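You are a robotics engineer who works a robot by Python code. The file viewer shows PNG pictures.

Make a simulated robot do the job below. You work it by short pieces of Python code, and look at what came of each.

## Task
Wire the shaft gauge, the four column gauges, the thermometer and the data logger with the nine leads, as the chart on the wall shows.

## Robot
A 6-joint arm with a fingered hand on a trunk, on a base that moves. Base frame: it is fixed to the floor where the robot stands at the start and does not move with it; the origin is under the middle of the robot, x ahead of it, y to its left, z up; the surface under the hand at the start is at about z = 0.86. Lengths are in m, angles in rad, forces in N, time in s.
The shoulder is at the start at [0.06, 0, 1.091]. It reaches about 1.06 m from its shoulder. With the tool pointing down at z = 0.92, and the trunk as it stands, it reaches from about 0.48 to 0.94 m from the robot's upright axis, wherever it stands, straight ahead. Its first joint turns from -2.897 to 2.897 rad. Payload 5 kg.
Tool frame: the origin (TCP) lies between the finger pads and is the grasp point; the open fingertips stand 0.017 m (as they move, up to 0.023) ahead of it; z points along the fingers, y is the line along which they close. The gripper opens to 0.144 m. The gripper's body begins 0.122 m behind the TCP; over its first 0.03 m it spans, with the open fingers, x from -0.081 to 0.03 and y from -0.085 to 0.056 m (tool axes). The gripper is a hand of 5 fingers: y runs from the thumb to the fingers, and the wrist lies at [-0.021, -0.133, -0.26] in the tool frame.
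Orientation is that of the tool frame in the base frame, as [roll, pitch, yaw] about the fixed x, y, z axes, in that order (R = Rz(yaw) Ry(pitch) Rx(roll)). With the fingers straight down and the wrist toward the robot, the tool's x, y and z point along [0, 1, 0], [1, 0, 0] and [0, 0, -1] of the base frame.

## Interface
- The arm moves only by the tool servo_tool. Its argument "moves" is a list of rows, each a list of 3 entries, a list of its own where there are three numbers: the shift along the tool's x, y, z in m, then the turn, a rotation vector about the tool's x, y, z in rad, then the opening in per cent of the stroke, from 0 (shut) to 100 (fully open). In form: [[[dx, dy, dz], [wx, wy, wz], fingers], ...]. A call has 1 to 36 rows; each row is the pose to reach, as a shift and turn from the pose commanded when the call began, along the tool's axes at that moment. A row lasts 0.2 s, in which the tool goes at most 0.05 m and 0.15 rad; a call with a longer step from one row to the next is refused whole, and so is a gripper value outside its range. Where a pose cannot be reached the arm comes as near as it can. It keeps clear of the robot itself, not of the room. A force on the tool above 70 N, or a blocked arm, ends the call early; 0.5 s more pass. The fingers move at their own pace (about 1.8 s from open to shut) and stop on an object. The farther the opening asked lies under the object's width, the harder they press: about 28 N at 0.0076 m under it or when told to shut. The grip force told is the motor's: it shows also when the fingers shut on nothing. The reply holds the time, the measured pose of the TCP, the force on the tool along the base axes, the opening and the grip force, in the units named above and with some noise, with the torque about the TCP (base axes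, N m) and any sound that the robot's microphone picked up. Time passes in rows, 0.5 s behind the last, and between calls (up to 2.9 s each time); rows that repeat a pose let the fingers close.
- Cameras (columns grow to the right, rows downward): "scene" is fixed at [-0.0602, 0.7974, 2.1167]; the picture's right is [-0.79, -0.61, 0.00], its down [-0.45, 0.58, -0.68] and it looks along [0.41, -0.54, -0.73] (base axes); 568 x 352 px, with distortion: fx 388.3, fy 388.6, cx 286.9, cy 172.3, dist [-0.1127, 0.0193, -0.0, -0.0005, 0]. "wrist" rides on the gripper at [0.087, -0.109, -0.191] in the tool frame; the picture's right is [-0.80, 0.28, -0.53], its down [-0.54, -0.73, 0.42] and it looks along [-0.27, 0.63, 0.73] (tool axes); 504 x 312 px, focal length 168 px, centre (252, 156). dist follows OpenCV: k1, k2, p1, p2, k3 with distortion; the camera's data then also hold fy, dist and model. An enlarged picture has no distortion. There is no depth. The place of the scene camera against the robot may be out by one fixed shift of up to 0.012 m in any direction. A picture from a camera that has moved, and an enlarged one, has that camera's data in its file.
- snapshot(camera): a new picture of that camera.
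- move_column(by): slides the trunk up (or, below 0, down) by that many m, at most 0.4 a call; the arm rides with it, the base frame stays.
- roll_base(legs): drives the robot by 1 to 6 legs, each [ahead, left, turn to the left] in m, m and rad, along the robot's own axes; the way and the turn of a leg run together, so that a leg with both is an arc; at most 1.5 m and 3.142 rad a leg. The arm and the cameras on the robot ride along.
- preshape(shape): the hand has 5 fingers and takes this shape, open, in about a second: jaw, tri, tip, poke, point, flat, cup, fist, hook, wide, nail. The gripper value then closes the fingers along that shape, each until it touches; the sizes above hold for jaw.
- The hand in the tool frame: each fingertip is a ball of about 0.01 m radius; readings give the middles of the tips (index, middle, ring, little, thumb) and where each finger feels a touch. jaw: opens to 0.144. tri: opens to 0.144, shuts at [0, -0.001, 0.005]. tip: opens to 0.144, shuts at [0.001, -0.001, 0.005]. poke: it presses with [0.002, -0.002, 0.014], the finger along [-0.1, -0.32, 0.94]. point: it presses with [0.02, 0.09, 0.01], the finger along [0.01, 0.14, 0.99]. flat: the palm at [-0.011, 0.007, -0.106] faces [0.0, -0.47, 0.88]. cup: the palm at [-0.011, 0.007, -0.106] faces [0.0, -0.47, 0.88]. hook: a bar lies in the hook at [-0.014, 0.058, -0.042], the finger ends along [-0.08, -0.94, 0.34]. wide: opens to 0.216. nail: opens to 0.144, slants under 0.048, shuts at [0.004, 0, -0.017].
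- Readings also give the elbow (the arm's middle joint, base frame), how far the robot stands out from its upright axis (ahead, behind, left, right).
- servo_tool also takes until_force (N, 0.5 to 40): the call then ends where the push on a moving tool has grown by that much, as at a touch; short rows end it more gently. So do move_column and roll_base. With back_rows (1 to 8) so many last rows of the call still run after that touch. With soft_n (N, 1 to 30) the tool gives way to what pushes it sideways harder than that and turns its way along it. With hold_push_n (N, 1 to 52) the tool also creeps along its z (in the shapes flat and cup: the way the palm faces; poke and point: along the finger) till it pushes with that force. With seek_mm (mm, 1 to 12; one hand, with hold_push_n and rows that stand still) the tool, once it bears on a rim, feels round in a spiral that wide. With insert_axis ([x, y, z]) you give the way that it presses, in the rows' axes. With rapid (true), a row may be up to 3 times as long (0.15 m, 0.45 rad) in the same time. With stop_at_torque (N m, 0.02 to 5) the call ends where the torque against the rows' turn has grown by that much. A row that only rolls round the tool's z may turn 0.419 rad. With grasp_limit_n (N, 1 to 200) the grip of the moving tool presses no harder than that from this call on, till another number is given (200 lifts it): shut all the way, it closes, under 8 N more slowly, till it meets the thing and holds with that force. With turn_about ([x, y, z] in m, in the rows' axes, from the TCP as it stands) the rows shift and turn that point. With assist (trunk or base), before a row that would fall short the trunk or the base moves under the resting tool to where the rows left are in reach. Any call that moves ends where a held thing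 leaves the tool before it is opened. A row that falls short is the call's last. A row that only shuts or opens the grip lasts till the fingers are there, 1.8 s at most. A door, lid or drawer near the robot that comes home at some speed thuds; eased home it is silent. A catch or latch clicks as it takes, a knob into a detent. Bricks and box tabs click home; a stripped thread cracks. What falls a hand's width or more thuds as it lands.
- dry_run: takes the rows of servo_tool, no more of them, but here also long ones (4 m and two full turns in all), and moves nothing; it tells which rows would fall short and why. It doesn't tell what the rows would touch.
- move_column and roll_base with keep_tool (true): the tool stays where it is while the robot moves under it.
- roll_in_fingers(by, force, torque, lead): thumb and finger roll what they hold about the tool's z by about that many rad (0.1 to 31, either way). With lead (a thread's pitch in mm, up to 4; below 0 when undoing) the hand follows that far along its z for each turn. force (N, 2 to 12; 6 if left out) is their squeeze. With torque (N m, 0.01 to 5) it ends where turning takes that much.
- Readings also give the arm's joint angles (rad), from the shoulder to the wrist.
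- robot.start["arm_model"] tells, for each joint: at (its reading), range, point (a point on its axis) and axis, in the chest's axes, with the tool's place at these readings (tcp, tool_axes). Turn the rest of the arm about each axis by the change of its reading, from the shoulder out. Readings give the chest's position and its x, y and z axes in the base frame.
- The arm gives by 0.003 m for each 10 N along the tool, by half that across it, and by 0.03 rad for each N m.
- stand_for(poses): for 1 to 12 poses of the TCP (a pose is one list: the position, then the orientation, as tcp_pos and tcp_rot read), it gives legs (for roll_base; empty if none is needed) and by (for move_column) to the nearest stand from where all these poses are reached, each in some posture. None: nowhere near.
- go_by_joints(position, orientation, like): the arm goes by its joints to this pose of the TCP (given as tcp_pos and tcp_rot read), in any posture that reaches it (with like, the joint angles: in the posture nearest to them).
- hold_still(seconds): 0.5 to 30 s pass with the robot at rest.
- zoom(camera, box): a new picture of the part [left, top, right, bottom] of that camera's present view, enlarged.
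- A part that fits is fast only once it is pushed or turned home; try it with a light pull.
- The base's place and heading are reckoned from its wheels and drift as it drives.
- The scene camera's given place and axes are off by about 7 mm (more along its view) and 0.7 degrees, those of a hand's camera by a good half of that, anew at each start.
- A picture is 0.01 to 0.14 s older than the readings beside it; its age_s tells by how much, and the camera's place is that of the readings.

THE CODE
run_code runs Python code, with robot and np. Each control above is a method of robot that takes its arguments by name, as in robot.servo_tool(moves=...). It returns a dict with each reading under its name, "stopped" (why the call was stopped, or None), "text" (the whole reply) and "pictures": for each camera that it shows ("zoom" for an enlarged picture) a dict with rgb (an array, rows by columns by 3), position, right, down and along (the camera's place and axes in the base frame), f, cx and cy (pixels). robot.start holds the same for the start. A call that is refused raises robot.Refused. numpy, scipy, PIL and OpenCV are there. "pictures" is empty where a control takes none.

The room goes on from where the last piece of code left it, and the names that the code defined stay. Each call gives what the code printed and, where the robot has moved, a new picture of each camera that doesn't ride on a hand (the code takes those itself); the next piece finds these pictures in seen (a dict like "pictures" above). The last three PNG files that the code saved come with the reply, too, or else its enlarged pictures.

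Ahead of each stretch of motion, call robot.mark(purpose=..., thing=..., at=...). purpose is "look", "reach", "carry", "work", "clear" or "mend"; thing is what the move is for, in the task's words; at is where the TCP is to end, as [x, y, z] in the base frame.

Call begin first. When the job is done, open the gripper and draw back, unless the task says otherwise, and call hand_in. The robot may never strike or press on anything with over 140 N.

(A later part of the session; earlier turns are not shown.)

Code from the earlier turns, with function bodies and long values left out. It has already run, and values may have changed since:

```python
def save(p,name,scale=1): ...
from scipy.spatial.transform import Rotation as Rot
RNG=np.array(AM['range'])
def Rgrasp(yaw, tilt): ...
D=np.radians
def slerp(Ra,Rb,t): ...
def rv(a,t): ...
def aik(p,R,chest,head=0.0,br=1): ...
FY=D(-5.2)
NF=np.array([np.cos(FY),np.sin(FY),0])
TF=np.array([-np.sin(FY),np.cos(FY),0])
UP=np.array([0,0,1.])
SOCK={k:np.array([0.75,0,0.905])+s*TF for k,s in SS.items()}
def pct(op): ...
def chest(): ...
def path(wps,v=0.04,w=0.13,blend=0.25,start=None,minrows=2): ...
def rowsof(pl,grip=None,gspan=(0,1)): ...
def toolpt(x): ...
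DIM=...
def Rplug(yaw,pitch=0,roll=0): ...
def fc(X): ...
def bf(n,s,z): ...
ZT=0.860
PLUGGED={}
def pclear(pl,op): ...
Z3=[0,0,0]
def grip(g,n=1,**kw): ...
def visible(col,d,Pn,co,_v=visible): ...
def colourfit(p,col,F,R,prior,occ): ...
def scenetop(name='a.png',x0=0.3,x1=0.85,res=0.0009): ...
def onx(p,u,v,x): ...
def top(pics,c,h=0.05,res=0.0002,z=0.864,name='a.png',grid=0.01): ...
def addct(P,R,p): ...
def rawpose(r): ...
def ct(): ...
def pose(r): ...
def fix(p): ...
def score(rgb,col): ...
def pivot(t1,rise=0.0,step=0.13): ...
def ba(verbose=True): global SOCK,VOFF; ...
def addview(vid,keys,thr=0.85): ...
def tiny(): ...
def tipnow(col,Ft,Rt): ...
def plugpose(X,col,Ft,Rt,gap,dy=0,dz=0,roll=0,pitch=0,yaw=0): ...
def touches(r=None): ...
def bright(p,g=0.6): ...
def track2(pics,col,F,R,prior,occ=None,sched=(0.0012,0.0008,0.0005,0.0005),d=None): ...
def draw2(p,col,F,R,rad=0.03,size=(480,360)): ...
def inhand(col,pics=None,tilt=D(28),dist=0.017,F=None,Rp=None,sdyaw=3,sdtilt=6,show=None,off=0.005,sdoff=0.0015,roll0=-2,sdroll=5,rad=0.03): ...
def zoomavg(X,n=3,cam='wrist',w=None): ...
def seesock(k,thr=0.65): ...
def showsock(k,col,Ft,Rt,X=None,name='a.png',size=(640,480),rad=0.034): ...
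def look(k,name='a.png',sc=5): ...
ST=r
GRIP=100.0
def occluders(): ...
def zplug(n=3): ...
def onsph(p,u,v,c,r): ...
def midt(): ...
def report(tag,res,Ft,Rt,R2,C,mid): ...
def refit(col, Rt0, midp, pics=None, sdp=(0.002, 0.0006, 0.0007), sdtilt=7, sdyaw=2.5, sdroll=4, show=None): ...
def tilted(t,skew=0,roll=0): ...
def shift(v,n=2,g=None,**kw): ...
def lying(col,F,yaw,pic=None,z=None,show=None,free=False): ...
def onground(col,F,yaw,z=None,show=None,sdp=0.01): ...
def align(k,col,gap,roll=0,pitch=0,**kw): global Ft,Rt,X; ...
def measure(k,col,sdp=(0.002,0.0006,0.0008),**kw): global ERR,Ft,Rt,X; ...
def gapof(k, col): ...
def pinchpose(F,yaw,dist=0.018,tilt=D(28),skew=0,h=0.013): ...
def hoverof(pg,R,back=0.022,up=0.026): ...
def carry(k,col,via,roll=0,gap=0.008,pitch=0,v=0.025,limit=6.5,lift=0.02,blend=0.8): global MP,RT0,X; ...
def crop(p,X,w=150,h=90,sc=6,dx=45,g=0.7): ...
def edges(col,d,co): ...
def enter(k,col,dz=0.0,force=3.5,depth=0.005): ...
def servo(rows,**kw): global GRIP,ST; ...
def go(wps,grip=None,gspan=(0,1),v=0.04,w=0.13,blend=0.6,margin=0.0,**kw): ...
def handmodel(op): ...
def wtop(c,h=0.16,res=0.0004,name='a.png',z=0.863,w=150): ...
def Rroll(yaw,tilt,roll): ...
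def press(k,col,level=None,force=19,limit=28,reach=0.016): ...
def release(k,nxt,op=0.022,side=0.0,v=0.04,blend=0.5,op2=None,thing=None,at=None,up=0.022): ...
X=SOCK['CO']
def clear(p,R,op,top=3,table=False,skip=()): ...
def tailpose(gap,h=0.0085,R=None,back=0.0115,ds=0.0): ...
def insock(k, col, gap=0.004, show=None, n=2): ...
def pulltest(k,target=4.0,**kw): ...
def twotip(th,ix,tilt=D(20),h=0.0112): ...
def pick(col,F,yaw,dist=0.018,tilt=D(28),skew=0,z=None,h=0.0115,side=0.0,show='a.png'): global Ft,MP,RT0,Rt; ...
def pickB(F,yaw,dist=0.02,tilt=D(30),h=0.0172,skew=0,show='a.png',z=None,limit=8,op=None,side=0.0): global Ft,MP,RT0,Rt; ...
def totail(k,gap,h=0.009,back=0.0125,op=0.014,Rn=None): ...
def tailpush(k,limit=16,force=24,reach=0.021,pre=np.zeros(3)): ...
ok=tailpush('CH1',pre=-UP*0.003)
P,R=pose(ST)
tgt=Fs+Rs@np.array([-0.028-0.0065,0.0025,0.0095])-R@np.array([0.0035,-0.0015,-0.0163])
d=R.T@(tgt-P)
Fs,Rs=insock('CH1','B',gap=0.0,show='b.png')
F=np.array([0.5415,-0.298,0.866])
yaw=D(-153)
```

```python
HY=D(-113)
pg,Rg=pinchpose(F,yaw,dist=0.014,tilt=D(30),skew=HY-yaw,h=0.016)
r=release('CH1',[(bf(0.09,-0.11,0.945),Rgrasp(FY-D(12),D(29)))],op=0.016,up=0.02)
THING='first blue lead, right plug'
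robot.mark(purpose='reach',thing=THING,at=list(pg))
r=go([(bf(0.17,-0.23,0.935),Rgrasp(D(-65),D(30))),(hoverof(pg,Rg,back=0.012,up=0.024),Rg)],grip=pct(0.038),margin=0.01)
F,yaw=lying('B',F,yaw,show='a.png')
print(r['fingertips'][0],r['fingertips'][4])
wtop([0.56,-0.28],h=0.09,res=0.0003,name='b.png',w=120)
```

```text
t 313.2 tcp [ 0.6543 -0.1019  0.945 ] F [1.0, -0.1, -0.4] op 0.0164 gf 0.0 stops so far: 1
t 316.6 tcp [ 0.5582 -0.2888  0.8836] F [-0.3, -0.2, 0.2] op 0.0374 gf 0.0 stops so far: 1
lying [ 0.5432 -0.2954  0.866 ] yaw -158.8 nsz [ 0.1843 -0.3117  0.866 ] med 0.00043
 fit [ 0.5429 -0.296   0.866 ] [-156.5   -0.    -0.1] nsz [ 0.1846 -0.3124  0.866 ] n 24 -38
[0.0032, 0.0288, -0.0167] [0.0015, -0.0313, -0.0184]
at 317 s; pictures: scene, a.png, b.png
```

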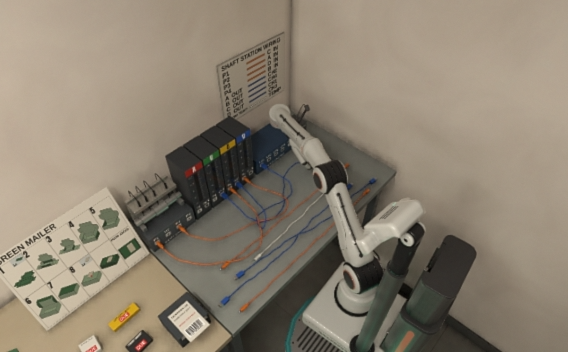

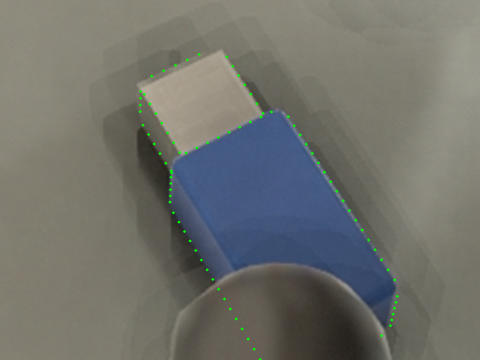

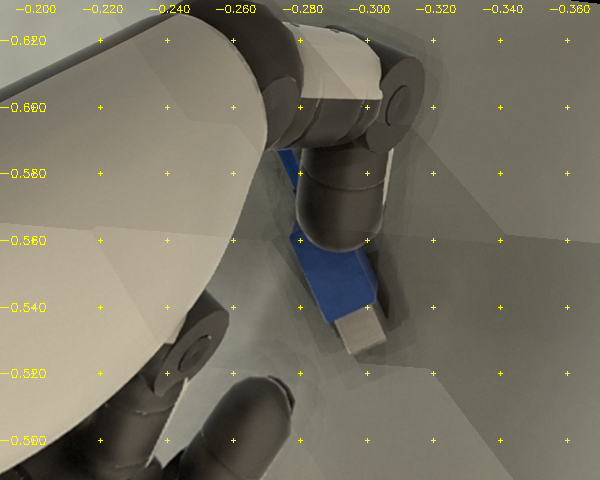

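```python
pg,Rg=pinchpose(F,yaw,dist=0.0145,tilt=D(30),skew=HY-yaw,h=0.015)
r=go([(pg+UP*0.012,Rg),(pg,Rg)],v=0.011,blend=0.3)
P,R=pose(ST); u=R.T@UP
ops=[0.034,0.030,0.026,0.023,0.020,0.017,0.0145,0.0125,0.012]
rows=[[list(u*0.002*np.clip((i-4)/3,0,1)),Z3,pct(o)] for i,o in enumerate(ops)]
r=servo(rows,grasp_limit_n=8)
Fg=toolpt(midt())+Rplug(D(-118))[:,0]*0.018
F2,y2=lying('B',Fg,D(-120),show='a.png')
print('mid in plug',Rplug(y2).T@(toolpt(midt())-F2))
p=zoomavg(toolpt(midt()),2); save(bright(p),'b.png',2)
```

```text
t 317.9 tcp [ 0.5538 -0.2954  0.8588] F [0.3, 0.5, -0.5] op 0.0376 gf 0.1 stops so far: 1
t 321.7 tcp [ 0.5545 -0.2949  0.8609] F [-0.9, -0.3, 0.3] op 0.0122 gf 0.1 touch: [-, -, -, -, [-0.0017, -0.0089, -0.0127]] stops so far: 1 stopped in row 9: the held thing left the tool; the commanded pose is now the measured one
lying [ 0.5466 -0.3035  0.866 ] yaw -126.5 nsz [ 0.1802 -0.3196  0.866 ] med 0.00081
 fit [ 0.5457 -0.3033  0.866 ] [-127.4    0.1    0. ] nsz [ 0.1812 -0.3194  0.866 ] n 23 -40
mid in plug [-0.0163  0.0013  0.0108]
at 322 s; pictures: scene, a.png, b.png
```

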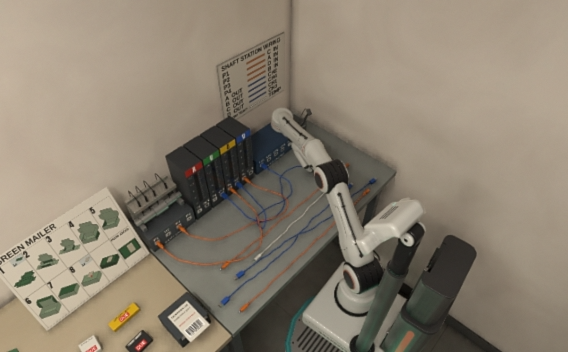

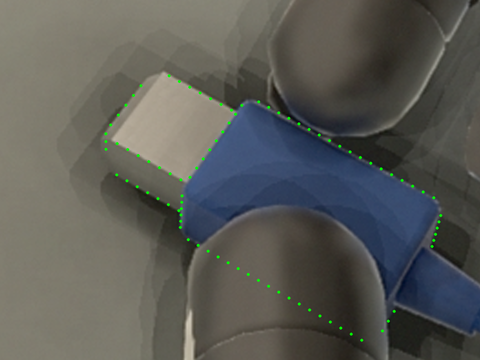

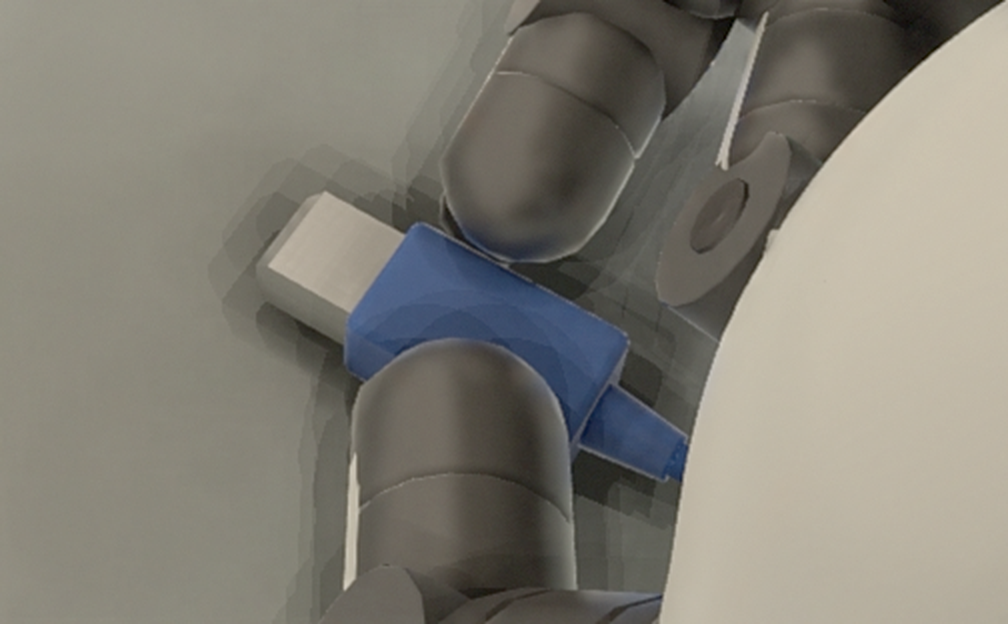

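```python
P,R=pose(ST); a=Rplug(D(-118))[:,0]; d=R.T@(-a*0.003+UP*0.0012)
r=servo([[list(d*0.6),Z3,GRIP],[list(d),Z3,GRIP],[list(d),Z3,0.0]],grasp_limit_n=12)
print(r['fingertips'][0],r['fingertips'][4],'ball h',(toolpt(midt())[2]-ZT).round(4))
Fg=toolpt(midt())+Rplug(D(-116))[:,0]*0.0195; Fg[2]=0.866
Ft,Rt,MP=onground('B',Fg,D(-117),show='a.png'); RT0=Rt
```

```text
t 323.7 tcp [ 0.5553 -0.2916  0.8618] F [0.3, -0.4, -0.2] op 0.0106 gf 12.3 touch: [[-0.0006, 0.008, -0.0084], -, -, -, [-0.002, -0.0078, -0.0064]] stops so far: 1
[0.004, 0.0145, -0.0157] [0.003, -0.0161, -0.0175] ball h 0.0179
ground n20 [-32, -13] pinch [-0.0198  0.0015  0.012 ] tilt 29.5 skew 6.7 roll -0.3 ypr [-119.8    0.3    0. ]
at 324 s; pictures: scene, a.png
```

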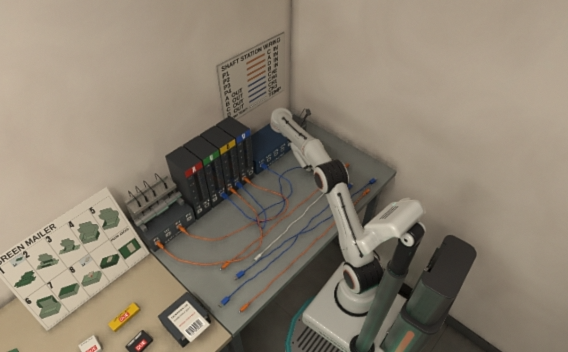

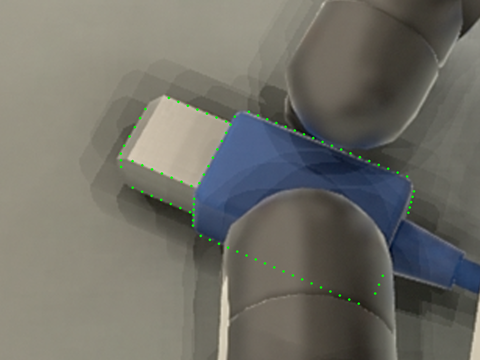

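```python
MP=MP+[0,0.001,0.001]; Ft=Ft-Rt@np.array([0,0.001,0.001])
carry('CH4','B',via=[((0.19,-0.33,0.895),0.28),((0.17,-0.335,0.91),0.65),((0.12,-0.27,0.915),0.95),((0.075,-0.222,0.91),1.0)],limit=16,gap=0.010,lift=0.016)
measure('CH4','B',sdp=(0.002,0.0008,0.0012),sdyaw=6)
showsock('CH4','B',Ft,Rt,X)
p=robot.snapshot(camera='wrist')['pictures']['wrist']; save(bright(p,0.8),'b.png',2)
```

```text
at home [(0.0037, 'logger', 4), (0.0284, 'thermo', 9), (0.0646, 'CH1', 19)]
path ((0.0287, 'logger', 4), 24) 25
t 329.2 tcp [ 0.6971 -0.2109  0.9043] F [-0.3, 0.0, -0.4] op 0.0082 gf 16.2 touch: [[-0.0008, 0.0082, -0.0068], -, -, -, [-0.0023, -0.0085, -0.0066]] stops so far: 1
refit n21 [-30, -30, -30, -29, -20, -10] pinch [-0.0197  0.0027  0.0129] tilt 27.4 skew 3.6 roll 4.1 ypr [-1.7  2.1  4.8]
socket CH4 seen 0.90 off (n,s) [-2.  -2.4]
tip-sock [11.5  4.9  2.7]
at 329 s; pictures: scene, a.png, b.png
```

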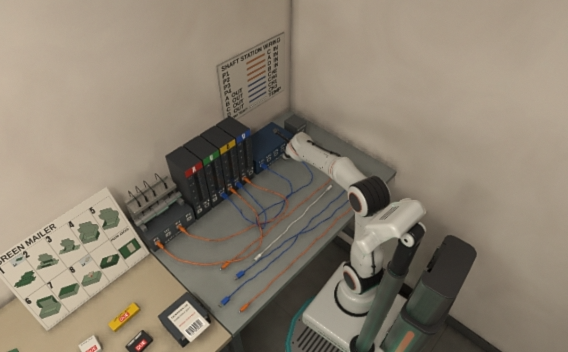

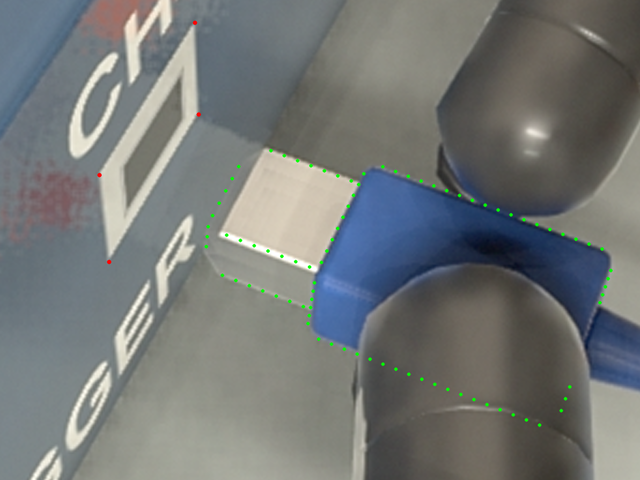

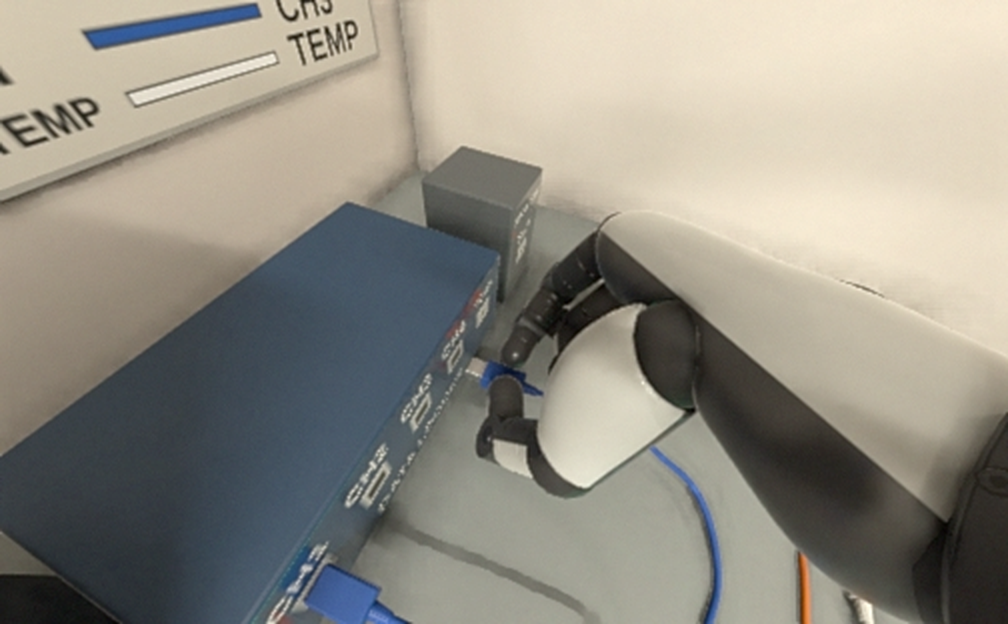

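```python
MP=Rt.T@(midt()-Ft); RT0=Rt
align('CH4','B',0.004)
if np.abs(ERR[1:]).max()<0.0018:
    enter('CH4','B',depth=0.0125,force=7,dz=-0.0003); measure('CH4','B',sdp=(0.003,0.0006,0.001))
showsock('CH4','B',Ft,Rt,X)
```

```text
t 330.5 tcp [ 0.704  -0.2144  0.9017] F [-0.9, 0.7, -0.5] op 0.0082 gf 16.1 touch: [[-0.0005, 0.0074, -0.0066], -, -, -, [-0.0018, -0.0077, -0.0069]] stops so far: 1
refit n21 [-31, -31, -31, -30, -30, -29] pinch [-0.0198  0.0029  0.013 ] tilt 27.8 skew 3.7 roll 4.5 ypr [-4.9 -0.3  0.3]
socket CH4 seen 0.81 off (n,s) [-2.3 -2.3]
tip-sock [ 4.4  0.5 -1. ]
t 333.7 tcp [ 0.7172 -0.216   0.9012] F [1.1, 0.5, 0.5] op 0.0081 gf 16.0 touch: [[-0.0012, 0.0077, -0.0069], -, -, -, [-0.0026, -0.0073, -0.0068]] stops so far: 1 stopped in row 14: the force on the tool changed by as much as was asked; the commanded pose now lies on the row's line, as far along as the tool got
depth by hand 0.0088
refit n20 [-26, -26, -26, -25, -15, -13] pinch [-0.0179  0.0032  0.0136] tilt 25.7 skew 3.2 roll 4.5 ypr [-4.1  1.9  0.4]
socket not seen 0.3232552707195282
tip-sock [-7.5  0.1 -0.9]
at 334 s; pictures: scene, a.png
```

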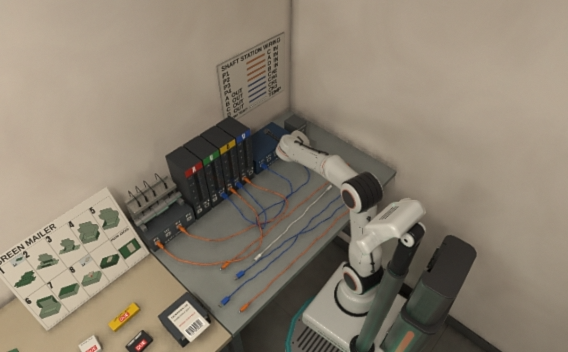

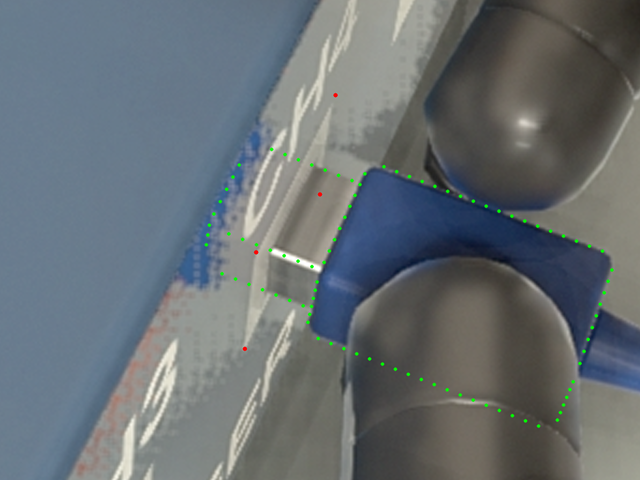

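```python
def rearpush(k,back=0.006,down=0.006,op=0.0145,limit=26,force=24,Rn=None,ds=0.0,check=True):
    P,R=pose(ST); mp=Rt.T@(midt()-Ft); Rn=R if Rn is None else Rn; m=midt()
    tgt=P+R@m-NF*(0.028+back+mp[0])-UP*down+TF*ds-Rn@m; gap=0.013+ERR[0]
    print('clear open',clear(P,R,op,2),clear(tgt,Rn,op,2),'home',clear(tgt+NF*(gap+0.001),Rn,0.007,2))
    robot.mark(purpose='work',thing='push '+THING+' home in '+k+' by its rear corners',at=list(tgt+NF*gap))
    f=-np.array(ST['force'])@NF; P1=P-NF*max(f,0)*0.0004
    pl=[(P1,R,0)]+path([((P1+tgt)/2+UP*down*0.35,slerp(R,Rn,0.5)),(tgt,Rn)],start=(P1,R),v=0.008,blend=0.4)
    rows=rowsof(pl)
    for row in rows: row[2]=pct(op)
    r=servo(rows)
    Fs,Rs=insock(k,'B',gap=0.004,show='b.png',n=1); mp=Rs.T@(toolpt(midt())-Fs)
    if check: assert -0.039<mp[0]<-0.029 and mp[2]<0.0125 and abs(mp[1]-0.0028)<0.003,mp
    return finishpush(k,limit,force)
def finishpush(k,limit=26,force=24):
    r=grip(0,1,grasp_limit_n=limit); P,R=pose(ST)
    r=go([(P+NF*0.019,R)],v=0.003,until_force=force,margin=-0.03); print(r['torque'],'adv %.4f'%((pose(ST)[0]-P)@NF)); ok='snap' in r['text']
    Fs,Rs=insock(k,'B',gap=0.0,show='a.png'); return ok
ok=rearpush('CH4'); print('snap',ok)
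```

```text
clear open [(0.0098, 'logger', 4), (0.0327, 'thermo', 9)] [(0.0259, 'logger', 4), (0.0446, 'thermo', 9)] home [(0.0196, 'logger', 4), (0.0411, 'thermo', 9)]
t 335.9 tcp [ 0.7001 -0.215   0.8948] F [0.5, -0.9, 0.4] op 0.0150 gf 0.1 stops so far: 1
in socket: front nsz-sock [ 2.9 -2.7 -1.1] ypr [-2.   4.4 -0.4] -43 28 | finger mid in plug [-0.0351  0.0047  0.0097]
t 337.0 tcp [ 0.6962 -0.2181  0.8944] F [-8.3, -6.8, 0.6] op 0.0082 gf 26.0 mean force: [-2.35, -0.69, 0.4] touch: [[0.0197, 0.0065, -0.0055], -, -, -, [0.0089, -0.0093, -0.0064]] stops so far: 1
t 337.8 tcp [ 0.7008 -0.2138  0.898 ] F [0.1, 2.6, 4.1] op 0.0000 gf 25.8 stops so far: 1 stopped in row 2: the held thing left the tool; the commanded pose is now the measured one
[-0.07, 0.04, 0.01] adv 0.0042
in socket: front nsz-sock [ 3.4 -3.8 -0.8] ypr [ 2.5  4.8 -0.3] -26 21 | finger mid in plug [-0.0338  0.0115  0.0143]
snap False
at 338 s; pictures: scene, b.png, a.png
```

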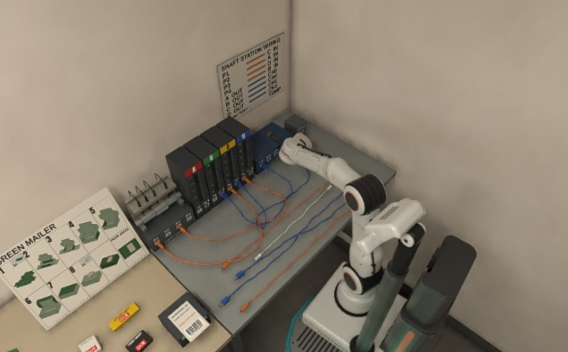

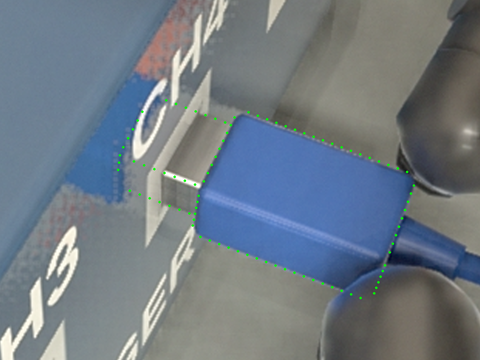

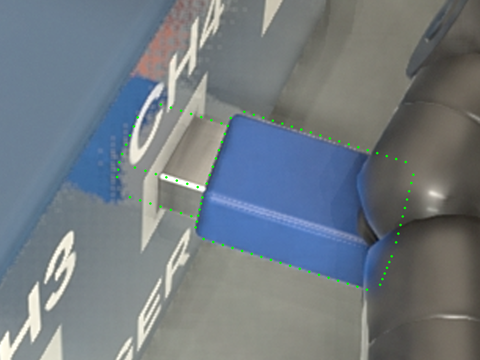

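```python
P,R=pose(ST); Rn=Rgrasp(FY,D(28)); m=np.array([0.0035,-0.0015,-0.0165])
Fg=X-NF*0.0055; tgt=Fg-NF*0.0195+UP*0.001+TF*0.0015-Rn@m
print(fc(tgt)-fc(P),clear(tgt,Rn,0.02,3),clear(tgt+NF*0.006,Rn,0.012,3))
robot.mark(purpose='mend',thing='regrip '+THING+' in CH4',at=list(tgt))
P1=P-UP*0.0003+UP*0.001
pl=[(P1,R,0),(P1,R,0),(np.r_[(P1[:2]+tgt[:2])/2,P1[2]],slerp(R,Rn,0.5),0),(tgt+UP*0.008,Rn,0),(tgt+UP*0.003,Rn,0),(tgt,Rn,0)]
rows=rowsof(pl)
for row in rows: row[2]=pct(0.022)
r=servo(rows)
Fs,Rs=insock('CH4','B',gap=0.004,show='b.png')
```

```text
[-0.0159 -0.0024 -0.0077] [(0.0125, 'logger', 0), (0.0323, 'thermo', 9), (0.061, 'CH1', 21)] [(0.0065, 'logger', 0), (0.0296, 'thermo', 9), (0.0635, 'CH1', 21)]
t 341.0 tcp [ 0.7167 -0.2171  0.8887] F [0.1, -0.2, 0.1] op 0.0241 gf 0.1 stops so far: 1
in socket: front nsz-sock [ 3.4 -3.4 -1.2] ypr [ 3.6  7.3 -1.4] -38 28 | finger mid in plug [-0.0196  0.0045  0.0034]
at 341 s; pictures: scene, b.png
```

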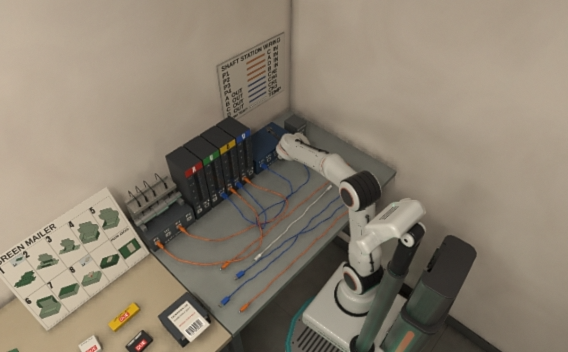

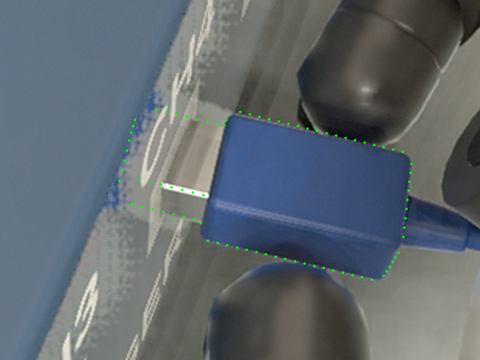

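```python
P,R=pose(ST); d=list(R.T@(-UP*0.0015))
r=servo([[d,Z3,pct(0.018)],[d,Z3,0.0]],grasp_limit_n=10); print(r['fingertips'][0],r['fingertips'][4])
robot.mark(purpose='work',thing='push '+THING+' home in CH4',at=list(pose(ST)[0]+NF*0.006))
ok=press('CH4','B',UP*0.0025-NF*0.001,force=20,limit=26,reach=0.016)
print('snap',ok)
if ok: pulltest('CH4')
Fs,Rs=insock('CH4','B',gap=0.0,show='b.png')
S=scenetop('a.png')
```

```text
t 342.7 tcp [ 0.7169 -0.2172  0.8868] F [-1.5, 0.1, -0.9] op 0.0122 gf 10.2 touch: [[0.0039, 0.0079, -0.0169], -, -, -, [0.0043, -0.0074, -0.0183]] stops so far: 1
[0.0038, 0.0145, -0.0161] [0.0035, -0.0172, -0.0193]
t 343.8 tcp [ 0.717  -0.2181  0.8886] F [-1.6, -2.3, -2.1] op 0.0101 gf 26.0 touch: [[0.0057, 0.008, -0.0161], -, -, -, [0.0041, -0.0079, -0.0183]] stops so far: 1
t 346.3 tcp [ 0.7219 -0.2183  0.8888] F [-7.3, 1.4, -0.3] op 0.0109 gf 26.1 touch: [[0.005, 0.0075, -0.0171], -, -, -, [0.0019, -0.0077, -0.0183]] stops so far: 1 stopped in row 10: the force on the tool changed by as much as was asked; the commanded pose now lies on the row's line, as far along as the tool got
torque [-0.04, -0.15, -0.02] adv 0.0049
snap False
in socket: front nsz-sock [ 2.  -3.4 -0.1] ypr [0.7 0.3 0.7] -35 19 | finger mid in plug [-0.0171  0.0032 -0.0004]
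at 346 s; pictures: scene, b.png, a.png
```

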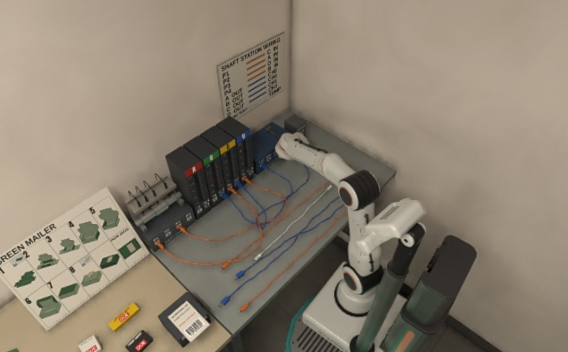

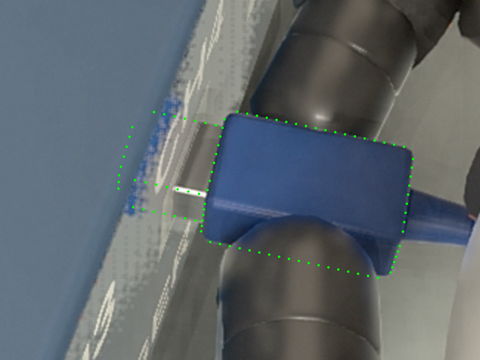

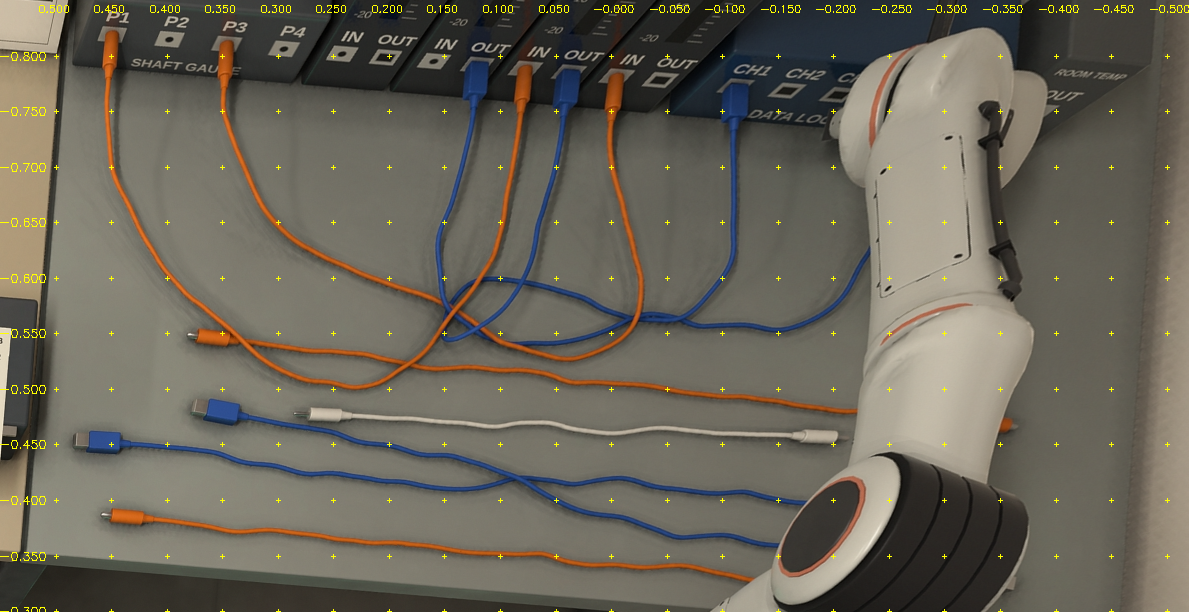

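```python
P,R=pose(ST); m=midt(); Rn=Rot.from_euler('z',D(-3)).as_matrix()@R
r=go([(P+R@m+TF*0.0017-NF*0.001-Rn@m,Rn)],v=0.002,w=0.03,margin=-0.01)
Fs,Rs=insock('CH4','B',gap=0.003,show='b.png')
ok=press('CH4','B',None,force=22,reach=0.015)
print('snap',ok)
if ok: pulltest('CH4')
Fs,Rs=insock('CH4','B',gap=0.0,show='a.png')
```

```text
t 347.3 tcp [ 0.7223 -0.2174  0.8887] F [-4.8, -1.6, -1.2] op 0.0109 gf 26.2 touch: [[0.0054, 0.0076, -0.0164], -, -, -, [0.0018, -0.0077, -0.0175]] stops so far: 1
in socket: front nsz-sock [ 1.4 -3.1 -0.2] ypr [-1.8 -0.2  0.5] -37 20 | finger mid in plug [-0.0161  0.0032 -0.0001]
t 350.0 tcp [ 0.7275 -0.2173  0.8877] F [-10.3, 0.0, -1.3] op 0.0111 gf 26.4 touch: [[0.0042, 0.0082, -0.0168], -, -, -, [0.0005, -0.0069, -0.0188]] heard: snap stops so far: 1 stopped in row 10: the force on the tool changed by as much as was asked; the commanded pose now lies on the row's line, as far along as the tool got
torque [0.0, -0.2, -0.08] adv 0.0052
snap True
t 351.0 tcp [ 0.7255 -0.2163  0.8885] F [6.1, -2.0, -1.6] op 0.0106 gf 26.2 touch: [[0.0053, 0.0069, -0.0162], -, -, -, [0.0014, -0.0079, -0.0189]] stops so far: 1
pull 6.2 N, tool back 0.0021
in socket: front nsz-sock [-2.4 -1.8  0.4] ypr [-8.6 -5.5 -1.1] -19 16 | finger mid in plug [-0.0169  0.0011 -0.0023]
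at 351 s; pictures: scene, b.png, a.png
```

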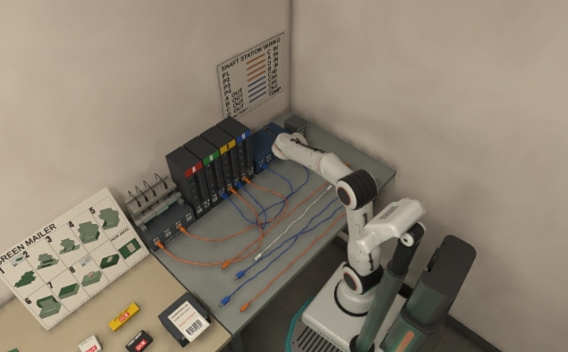

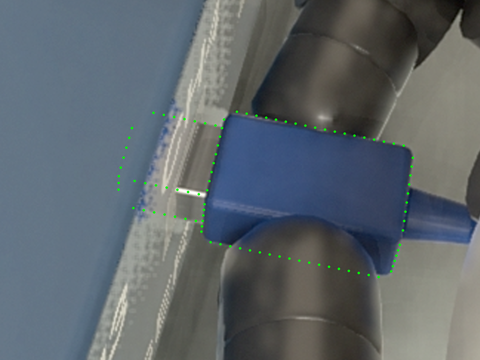

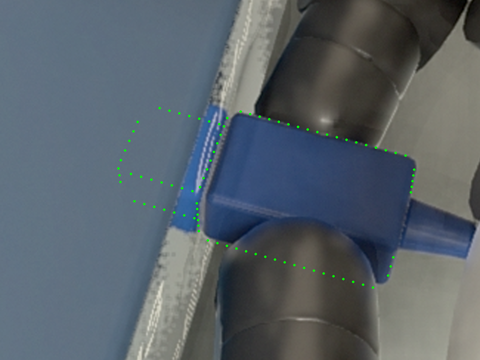

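```python
PLUGGED['CH4']='B'
F=np.array([0.4665,-0.357,0.866]); yaw=D(-96)
pg,Rg=pinchpose(F,yaw,dist=0.018,tilt=D(32),h=0.0115); print(clear(pg,Rg,0.021),aik(pg,Rg,chest()))
def mock(col,dist,off,tilt,skew=0,roll=0):
    Rt_=tilted(tilt,skew,roll); return np.array([0.0035,-0.0017,-0.016])-Rt_@np.array([-dist,0.0023,off]),Rt_
for k,rolls in (('BI',(-10,-15,-20,-25)),('P4',(0,5,10)),('P2',(-5,0,5)),('TE',(5,10,13))):
    for ro in rolls:
        f_,r_=mock('O',0.017,0.0075,D(28)); p_,R_=plugpose(k,'O',f_,r_,-0.0105,roll=D(ro)); print(k,ro,clear(p_,R_,0.003,3),clear(p_,R_,0.016,1),aik(p_,R_,chest()) is not None)
tiny()
```

```text
[(0.0973, 'CH4', 62), (0.1014, 'logger', 63), (0.1114, 'thermo', 63)] [ 0.5499  0.4391  0.      1.5733 -1.3399  1.9637  2.3951]
BI -10 [(-0.0004, 'BO', 4), (0.0063, 'cols', 0), (0.032, 'CI', 8)] [(-0.0011, 'BO', 3)] True
BI -15 [(0.0023, 'BO', 4), (0.0063, 'cols', 0), (0.0369, 'CI', 8)] [(0.0016, 'BO', 3)] True
BI -20 [(0.005, 'BO', 4), (0.0063, 'cols', 0), (0.0377, 'shaft', 24)] [(0.0044, 'BO', 3)] True
BI -25 [(0.0063, 'cols', 0), (0.0077, 'BO', 4), (0.036, 'shaft', 24)] [(0.0063, 'cols', 0)] True
P4 0 [(0.0028, 'P3', 18), (0.0063, 'shaft', 0), (0.0067, 'cols', 4)] [(0.0006, 'P3', 18)] True
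P4 5 [(0.0063, 'shaft', 0), (0.0066, 'P3', 18), (0.0067, 'cols', 4)] [(0.0048, 'P3', 18)] True
P4 10 [(0.0063, 'shaft', 0), (0.0067, 'cols', 3), (0.0103, 'P3', 18)] [(0.0063, 'shaft', 0)] True
P2 -5 [(-0.0014, 'P1', 19), (0.0063, 'shaft', 0), (0.0075, 'P3', 6)] [(-0.0035, 'P1', 18)] True
P2 0 [(0.0028, 'P1', 18), (0.0041, 'P3', 6), (0.0063, 'shaft', 0)] [(0.0005, 'P3', 4)] True
P2 5 [(0.0005, 'P3', 7), (0.0063, 'shaft', 0), (0.0066, 'P1', 18)] [(-0.0034, 'P3', 6)] True
TE 5 [(0.0019, 'CH4', 17), (0.0063, 'logger', 0), (0.0111, 'thermo', 6)] [(0.0006, 'CH4', 17)] True
TE 10 [(0.0049, 'CH4', 17), (0.0063, 'logger', 0), (0.0107, 'thermo', 6)] [(0.0034, 'CH4', 16)] True
TE 13 [(0.0063, 'logger', 0), (0.0067, 'CH4', 17), (0.0105, 'thermo', 6)] [(0.005, 'CH4', 16)] True
at 351 s; pictures: t.png
```

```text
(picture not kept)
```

```python
r=release('CH4',[(bf(0.085,-0.235,0.945),Rgrasp(FY-D(12),D(29)))],op=0.022,up=0.028)
THING='third orange lead, right plug'
robot.mark(purpose='reach',thing=THING,at=list(pg))
r=go([(bf(0.20,-0.31,0.93),Rgrasp(D(-62),D(31))),(hoverof(pg,Rg),Rg)],grip=pct(0.021),margin=0.01)
F,yaw=lying('O',F,yaw,show='b.png')
pick('O',F,yaw,dist=0.018,tilt=D(32))
```

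```text
t 353.1 tcp [ 0.6453 -0.2266  0.9448] F [0.7, -0.5, -0.9] op 0.0237 gf 0.0 stops so far: 1
t 356.0 tcp [ 0.4749 -0.3252  0.8827] F [0.5, 0.2, -1.4] op 0.0237 gf 0.1 stops so far: 1
lying [ 0.465  -0.3571  0.866 ] yaw -96.6 nsz [ 0.2572 -0.3797  0.866 ] med 0.00010
 fit [ 0.465 -0.357  0.866] [-96.3   0.    0. ] nsz [ 0.2571 -0.3796  0.866 ] n 18 -42
clear [(0.0978, 'CH4', 62), (0.1018, 'logger', 63)]
t 357.4 tcp [ 0.4651 -0.3454  0.861 ] F [-0.2, -0.4, -0.5] op 0.0237 gf 0.1 stops so far: 1
t 359.0 tcp [ 0.4644 -0.3443  0.8558] F [-0.6, 0.9, 1.9] op 0.0215 gf 0.0 touch: [[-0.0029, 0.014, -0.0064], -, -, -, [-0.0045, -0.0244, -0.0073]] stops so far: 1 stopped in row 5: the force on the tool changed by as much as was asked; the commanded pose now lies on the row's line, as far along as the tool got
 z 0.8558325903790158 0.8556630341918724
t 361.5 tcp [ 0.4642 -0.3448  0.8544] F [1.1, 1.0, 2.7] op 0.0042 gf 4.6 mean force: [0.66, 0.33, 2.91] touch: [[0.0047, 0.0033, -0.0138], -, -, -, [-0.0002, -0.0098, -0.0117]] stops so far: 1
 z 0.8543797880499768 [0.0042, 0.01, -0.0162] [0.0042, -0.0152, -0.0179]
ground n11 [-23, -23] pinch [-0.0173  0.0015  0.0051] tilt 31.9 skew -1.9 roll 0.1 ypr [-94.5   0.1  -0. ]
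at 362 s; pictures: scene, b.png, a.png
```

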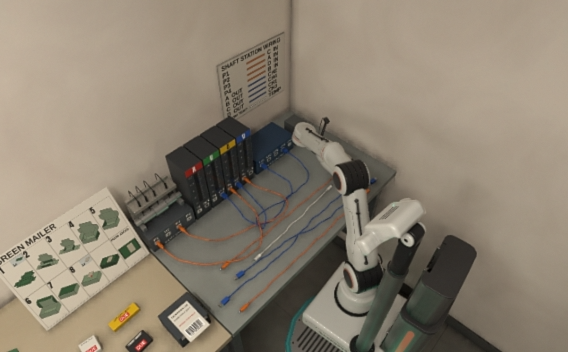

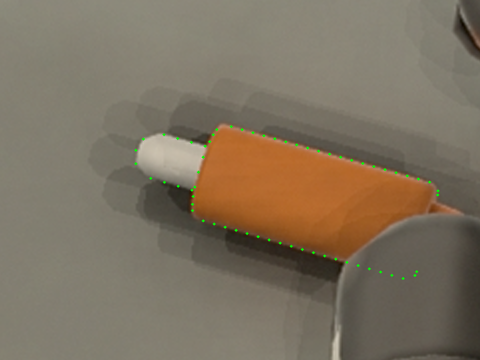

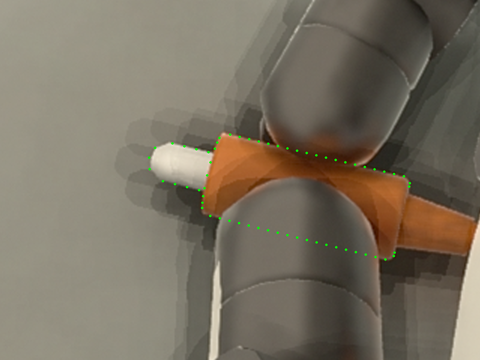

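```python
def carry2(k,col,wps,roll=0,gap=0.009,pitch=0,v=0.03,limit=14,lift=0.02,blend=0.8,w=0.1):
    global X
    pt,Rtg=plugpose(k,col,Ft,Rt,gap,roll=roll,pitch=pitch); ph_,_=plugpose(k,col,Ft,Rt,-DIM[col]['Lp']-0.001,roll=roll); print('at home',clear(ph_,Rtg,0.003 if col!='B' else 0.008))
    P,R=pose(ST); W=[(P+UP*lift,R)]+[(bf(*c),Rtg if y is None else Rroll(D(y[0]),D(y[1]),D(y[2]))) for c,y in wps]+[(pt-NF*0.02+UP*0.002,Rtg),(pt,Rtg)]
    pl=path(W,v=v,w=w,blend=blend); print('path',pclear(pl,0.008),len(pl))
    robot.mark(purpose='carry',thing=THING+' to '+k,at=list(ph_))
    r=go(W,v=v,w=w,blend=blend,grasp_limit_n=limit); X=SOCK[k]
    assert not r['stopped']
ROLL=D(-20)
MP=MP+[0,0.0006,0.0025]; Ft=Ft-Rt@np.array([0,0.0006,0.0025]); Rt=Rt@rv(np.array([0,1.,0]),D(-3)); Ft=midt()-Rt@MP; RT0=Rt
carry2('BI','O',[((0.225,-0.355,0.905),(-70,31,0)),((0.16,-0.28,0.95),(-25,29,0)),((0.125,-0.12,0.98),(12,28,0)),((0.12,0.05,0.97),(18,28,-6)),((0.095,0.165,0.935),(2,28,-18))],roll=ROLL,gap=0.011)
measure('BI','O',sdp=(0.002,0.0006,0.0012),sdyaw=5)
showsock('BI','O',Ft,Rt,X)
S=scenetop('b.png')
```

```text
at home [(0.0039, 'BO', 4), (0.0067, 'cols', 15), (0.0373, 'shaft', 24)]
path ((0.008, 'BO', 3), 32) 33
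t 369.2 tcp [0.734  0.1795 0.8969] F [0.0, 0.3, 0.5] op 0.0015 gf 6.2 touch: [[0.0033, 0.0029, -0.0109], -, -, -, [0.0014, -0.0066, -0.0088]] stops so far: 1
refit n10 [-22, -22, -22, -21] pinch [-0.0167  0.0021  0.0074] tilt 25.4 skew -3.2 roll 0.3 ypr [ -2.2   2.8 -20. ]
socket BI seen 0.89 off (n,s) [-0.8 -1.5]
tip-sock [11.3  2.7  1.2]
at 370 s; pictures: scene, a.png, b.png
```

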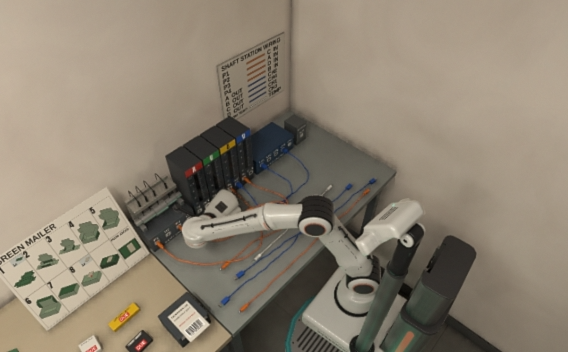

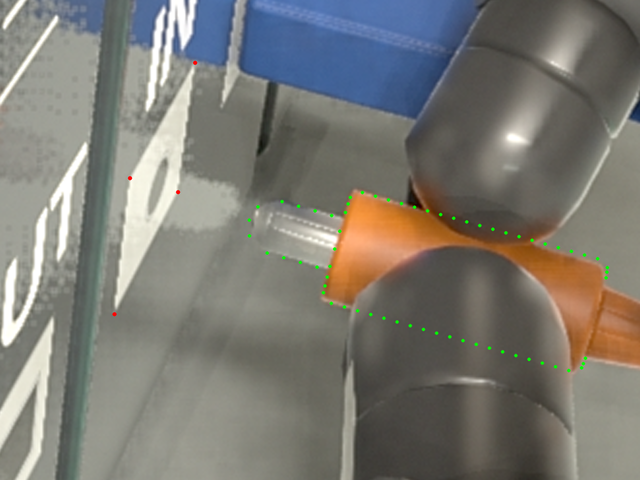

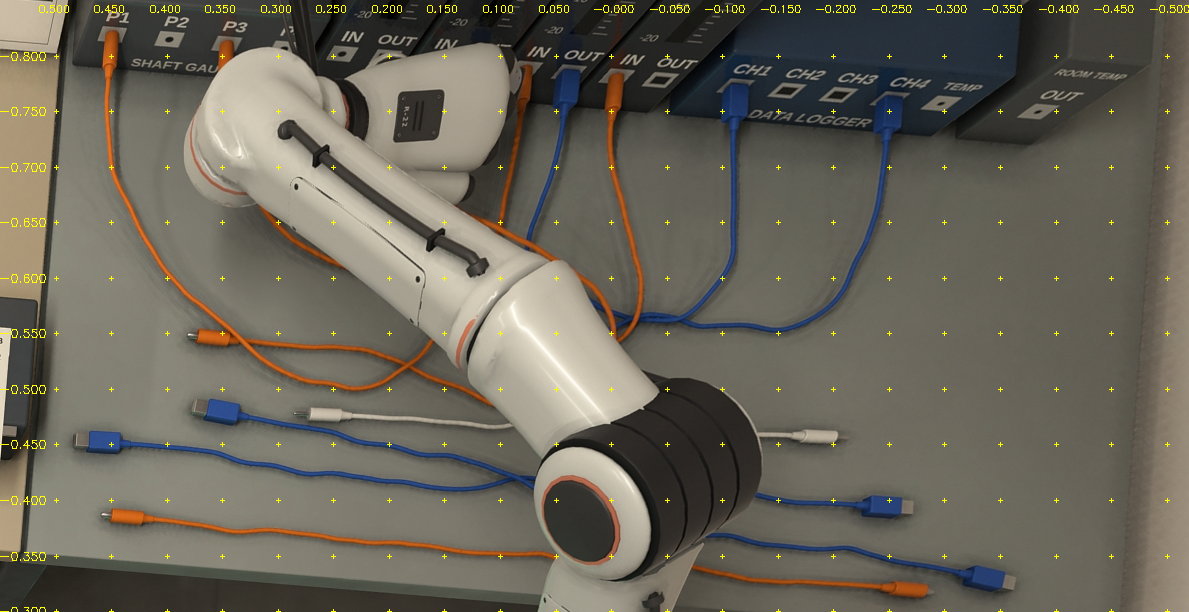

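```python
RT0=Rt; MP=Rt.T@(midt()-Ft)
align('BI','O',0.004,roll=ROLL)
print(clear(pose(ST)[0]+NF*0.014,pose(ST)[1],0.003,4))
if np.abs(ERR[1:]).max()<0.0018:
    enter('BI','O',dz=-0.0004,force=4.5); measure('BI','O')
showsock('BI','O',Ft,Rt,X)
```

```text
t 370.7 tcp [0.7403 0.1771 0.8963] F [-0.2, 0.0, -0.4] op 0.0015 gf 6.1 touch: [[0.0028, 0.003, -0.0107], -, -, -, [0.0019, -0.007, -0.0083]] stops so far: 1
refit n10 [-20, -20, -20, -19] pinch [-0.0167  0.0022  0.0078] tilt 25.1 skew -2.5 roll 0.3 ypr [ -5.4   0.5 -20.2]
socket BI seen 0.75 off (n,s) [-0.7 -0.9]
tip-sock [ 4.1 -1.3 -0.6]
[(0.0032, 'BO', 3), (0.0064, 'cols', 15), (0.0323, 'shafttop', 64), (0.0338, 'shaft', 24)]
t 373.3 tcp [0.7487 0.1777 0.8969] F [-1.9, -0.2, 0.3] op 0.0016 gf 14.0 touch: [[0.0023, 0.004, -0.0091], -, -, -, [0.0003, -0.007, -0.0079]] stops so far: 1 stopped in row 9: the force on the tool changed by as much as was asked; the commanded pose now lies on the row's line, as far along as the tool got
depth by hand 0.0042
refit n11 [-17, -17, -16, -13] pinch [-0.0167  0.0027  0.007 ] tilt 22.9 skew -1.7 roll 0.4 ypr [ -5.3   3.  -20.3]
socket not seen 0.24126534163951874
tip-sock [-3.8  0.4  1.5]
at 373 s; pictures: scene, a.png
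```

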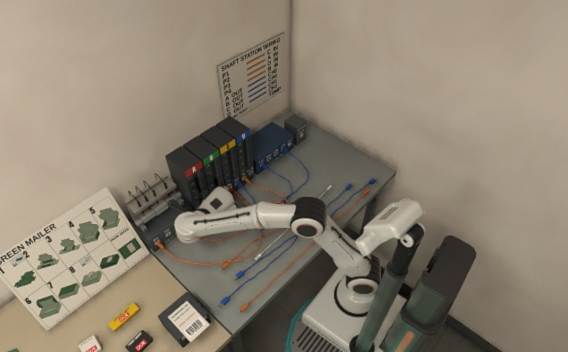

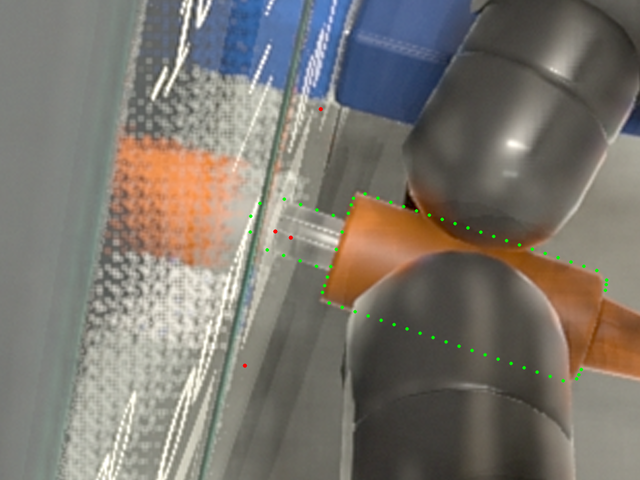

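```python
ok=press('BI','O',UP*0.001,force=19,reach=0.0145)
print('snap',ok)
if ok: pulltest('BI')
Fs,Rs=insock('BI','O',gap=0.0,show='b.png')
Fl,yl=lying('O',np.array([0.549,0.373,0.866]),D(84),pic=zoomavg(np.array([0.547,0.36,0.866]),2,'scene'),show='c.png')
S=scenetop('a.png')
```

```text
t 374.3 tcp [0.7491 0.1777 0.8967] F [-2.4, 0.5, -1.0] op 0.0013 gf 23.8 touch: [[0.0014, 0.0036, -0.0081], -, -, -, [0.0021, -0.0074, -0.0076]] stops so far: 1
t 376.6 tcp [0.7572 0.1769 0.8978] F [-19.4, 1.4, -0.2] op 0.0000 gf 27.9 touch: [[0.0021, 0.0043, -0.007], -, -, -, [0.0015, -0.0058, -0.0089]] heard: snap stops so far: 1
torque [0.01, -0.15, 0.01] adv 0.0081
snap True
t 377.9 tcp [0.7544 0.1774 0.8975] F [8.2, 1.9, -1.1] op 0.0000 gf 27.8 touch: [[0.0022, 0.0039, -0.0069], -, -, -, [0.0019, -0.0072, -0.0087]] stops so far: 1
pull 8.0 N, tool back 0.0028
in socket: front nsz-sock [-0.1 -1.6 -0.2] ypr [-6.2  2.5  0. ] -20 9 | finger mid in plug [-0.0168  0.0048  0.0071]
lying [0.5477 0.3724 0.866 ] yaw 84.2 nsz [0.2351 0.3542 0.866 ] med 0.00025
 fit [0.5478 0.3732 0.866 ] [85.1 -0.   0. ] nsz [0.2351 0.355  0.866 ] n 19 -11
at 378 s; pictures: scene, b.png, c.png, a.png
```

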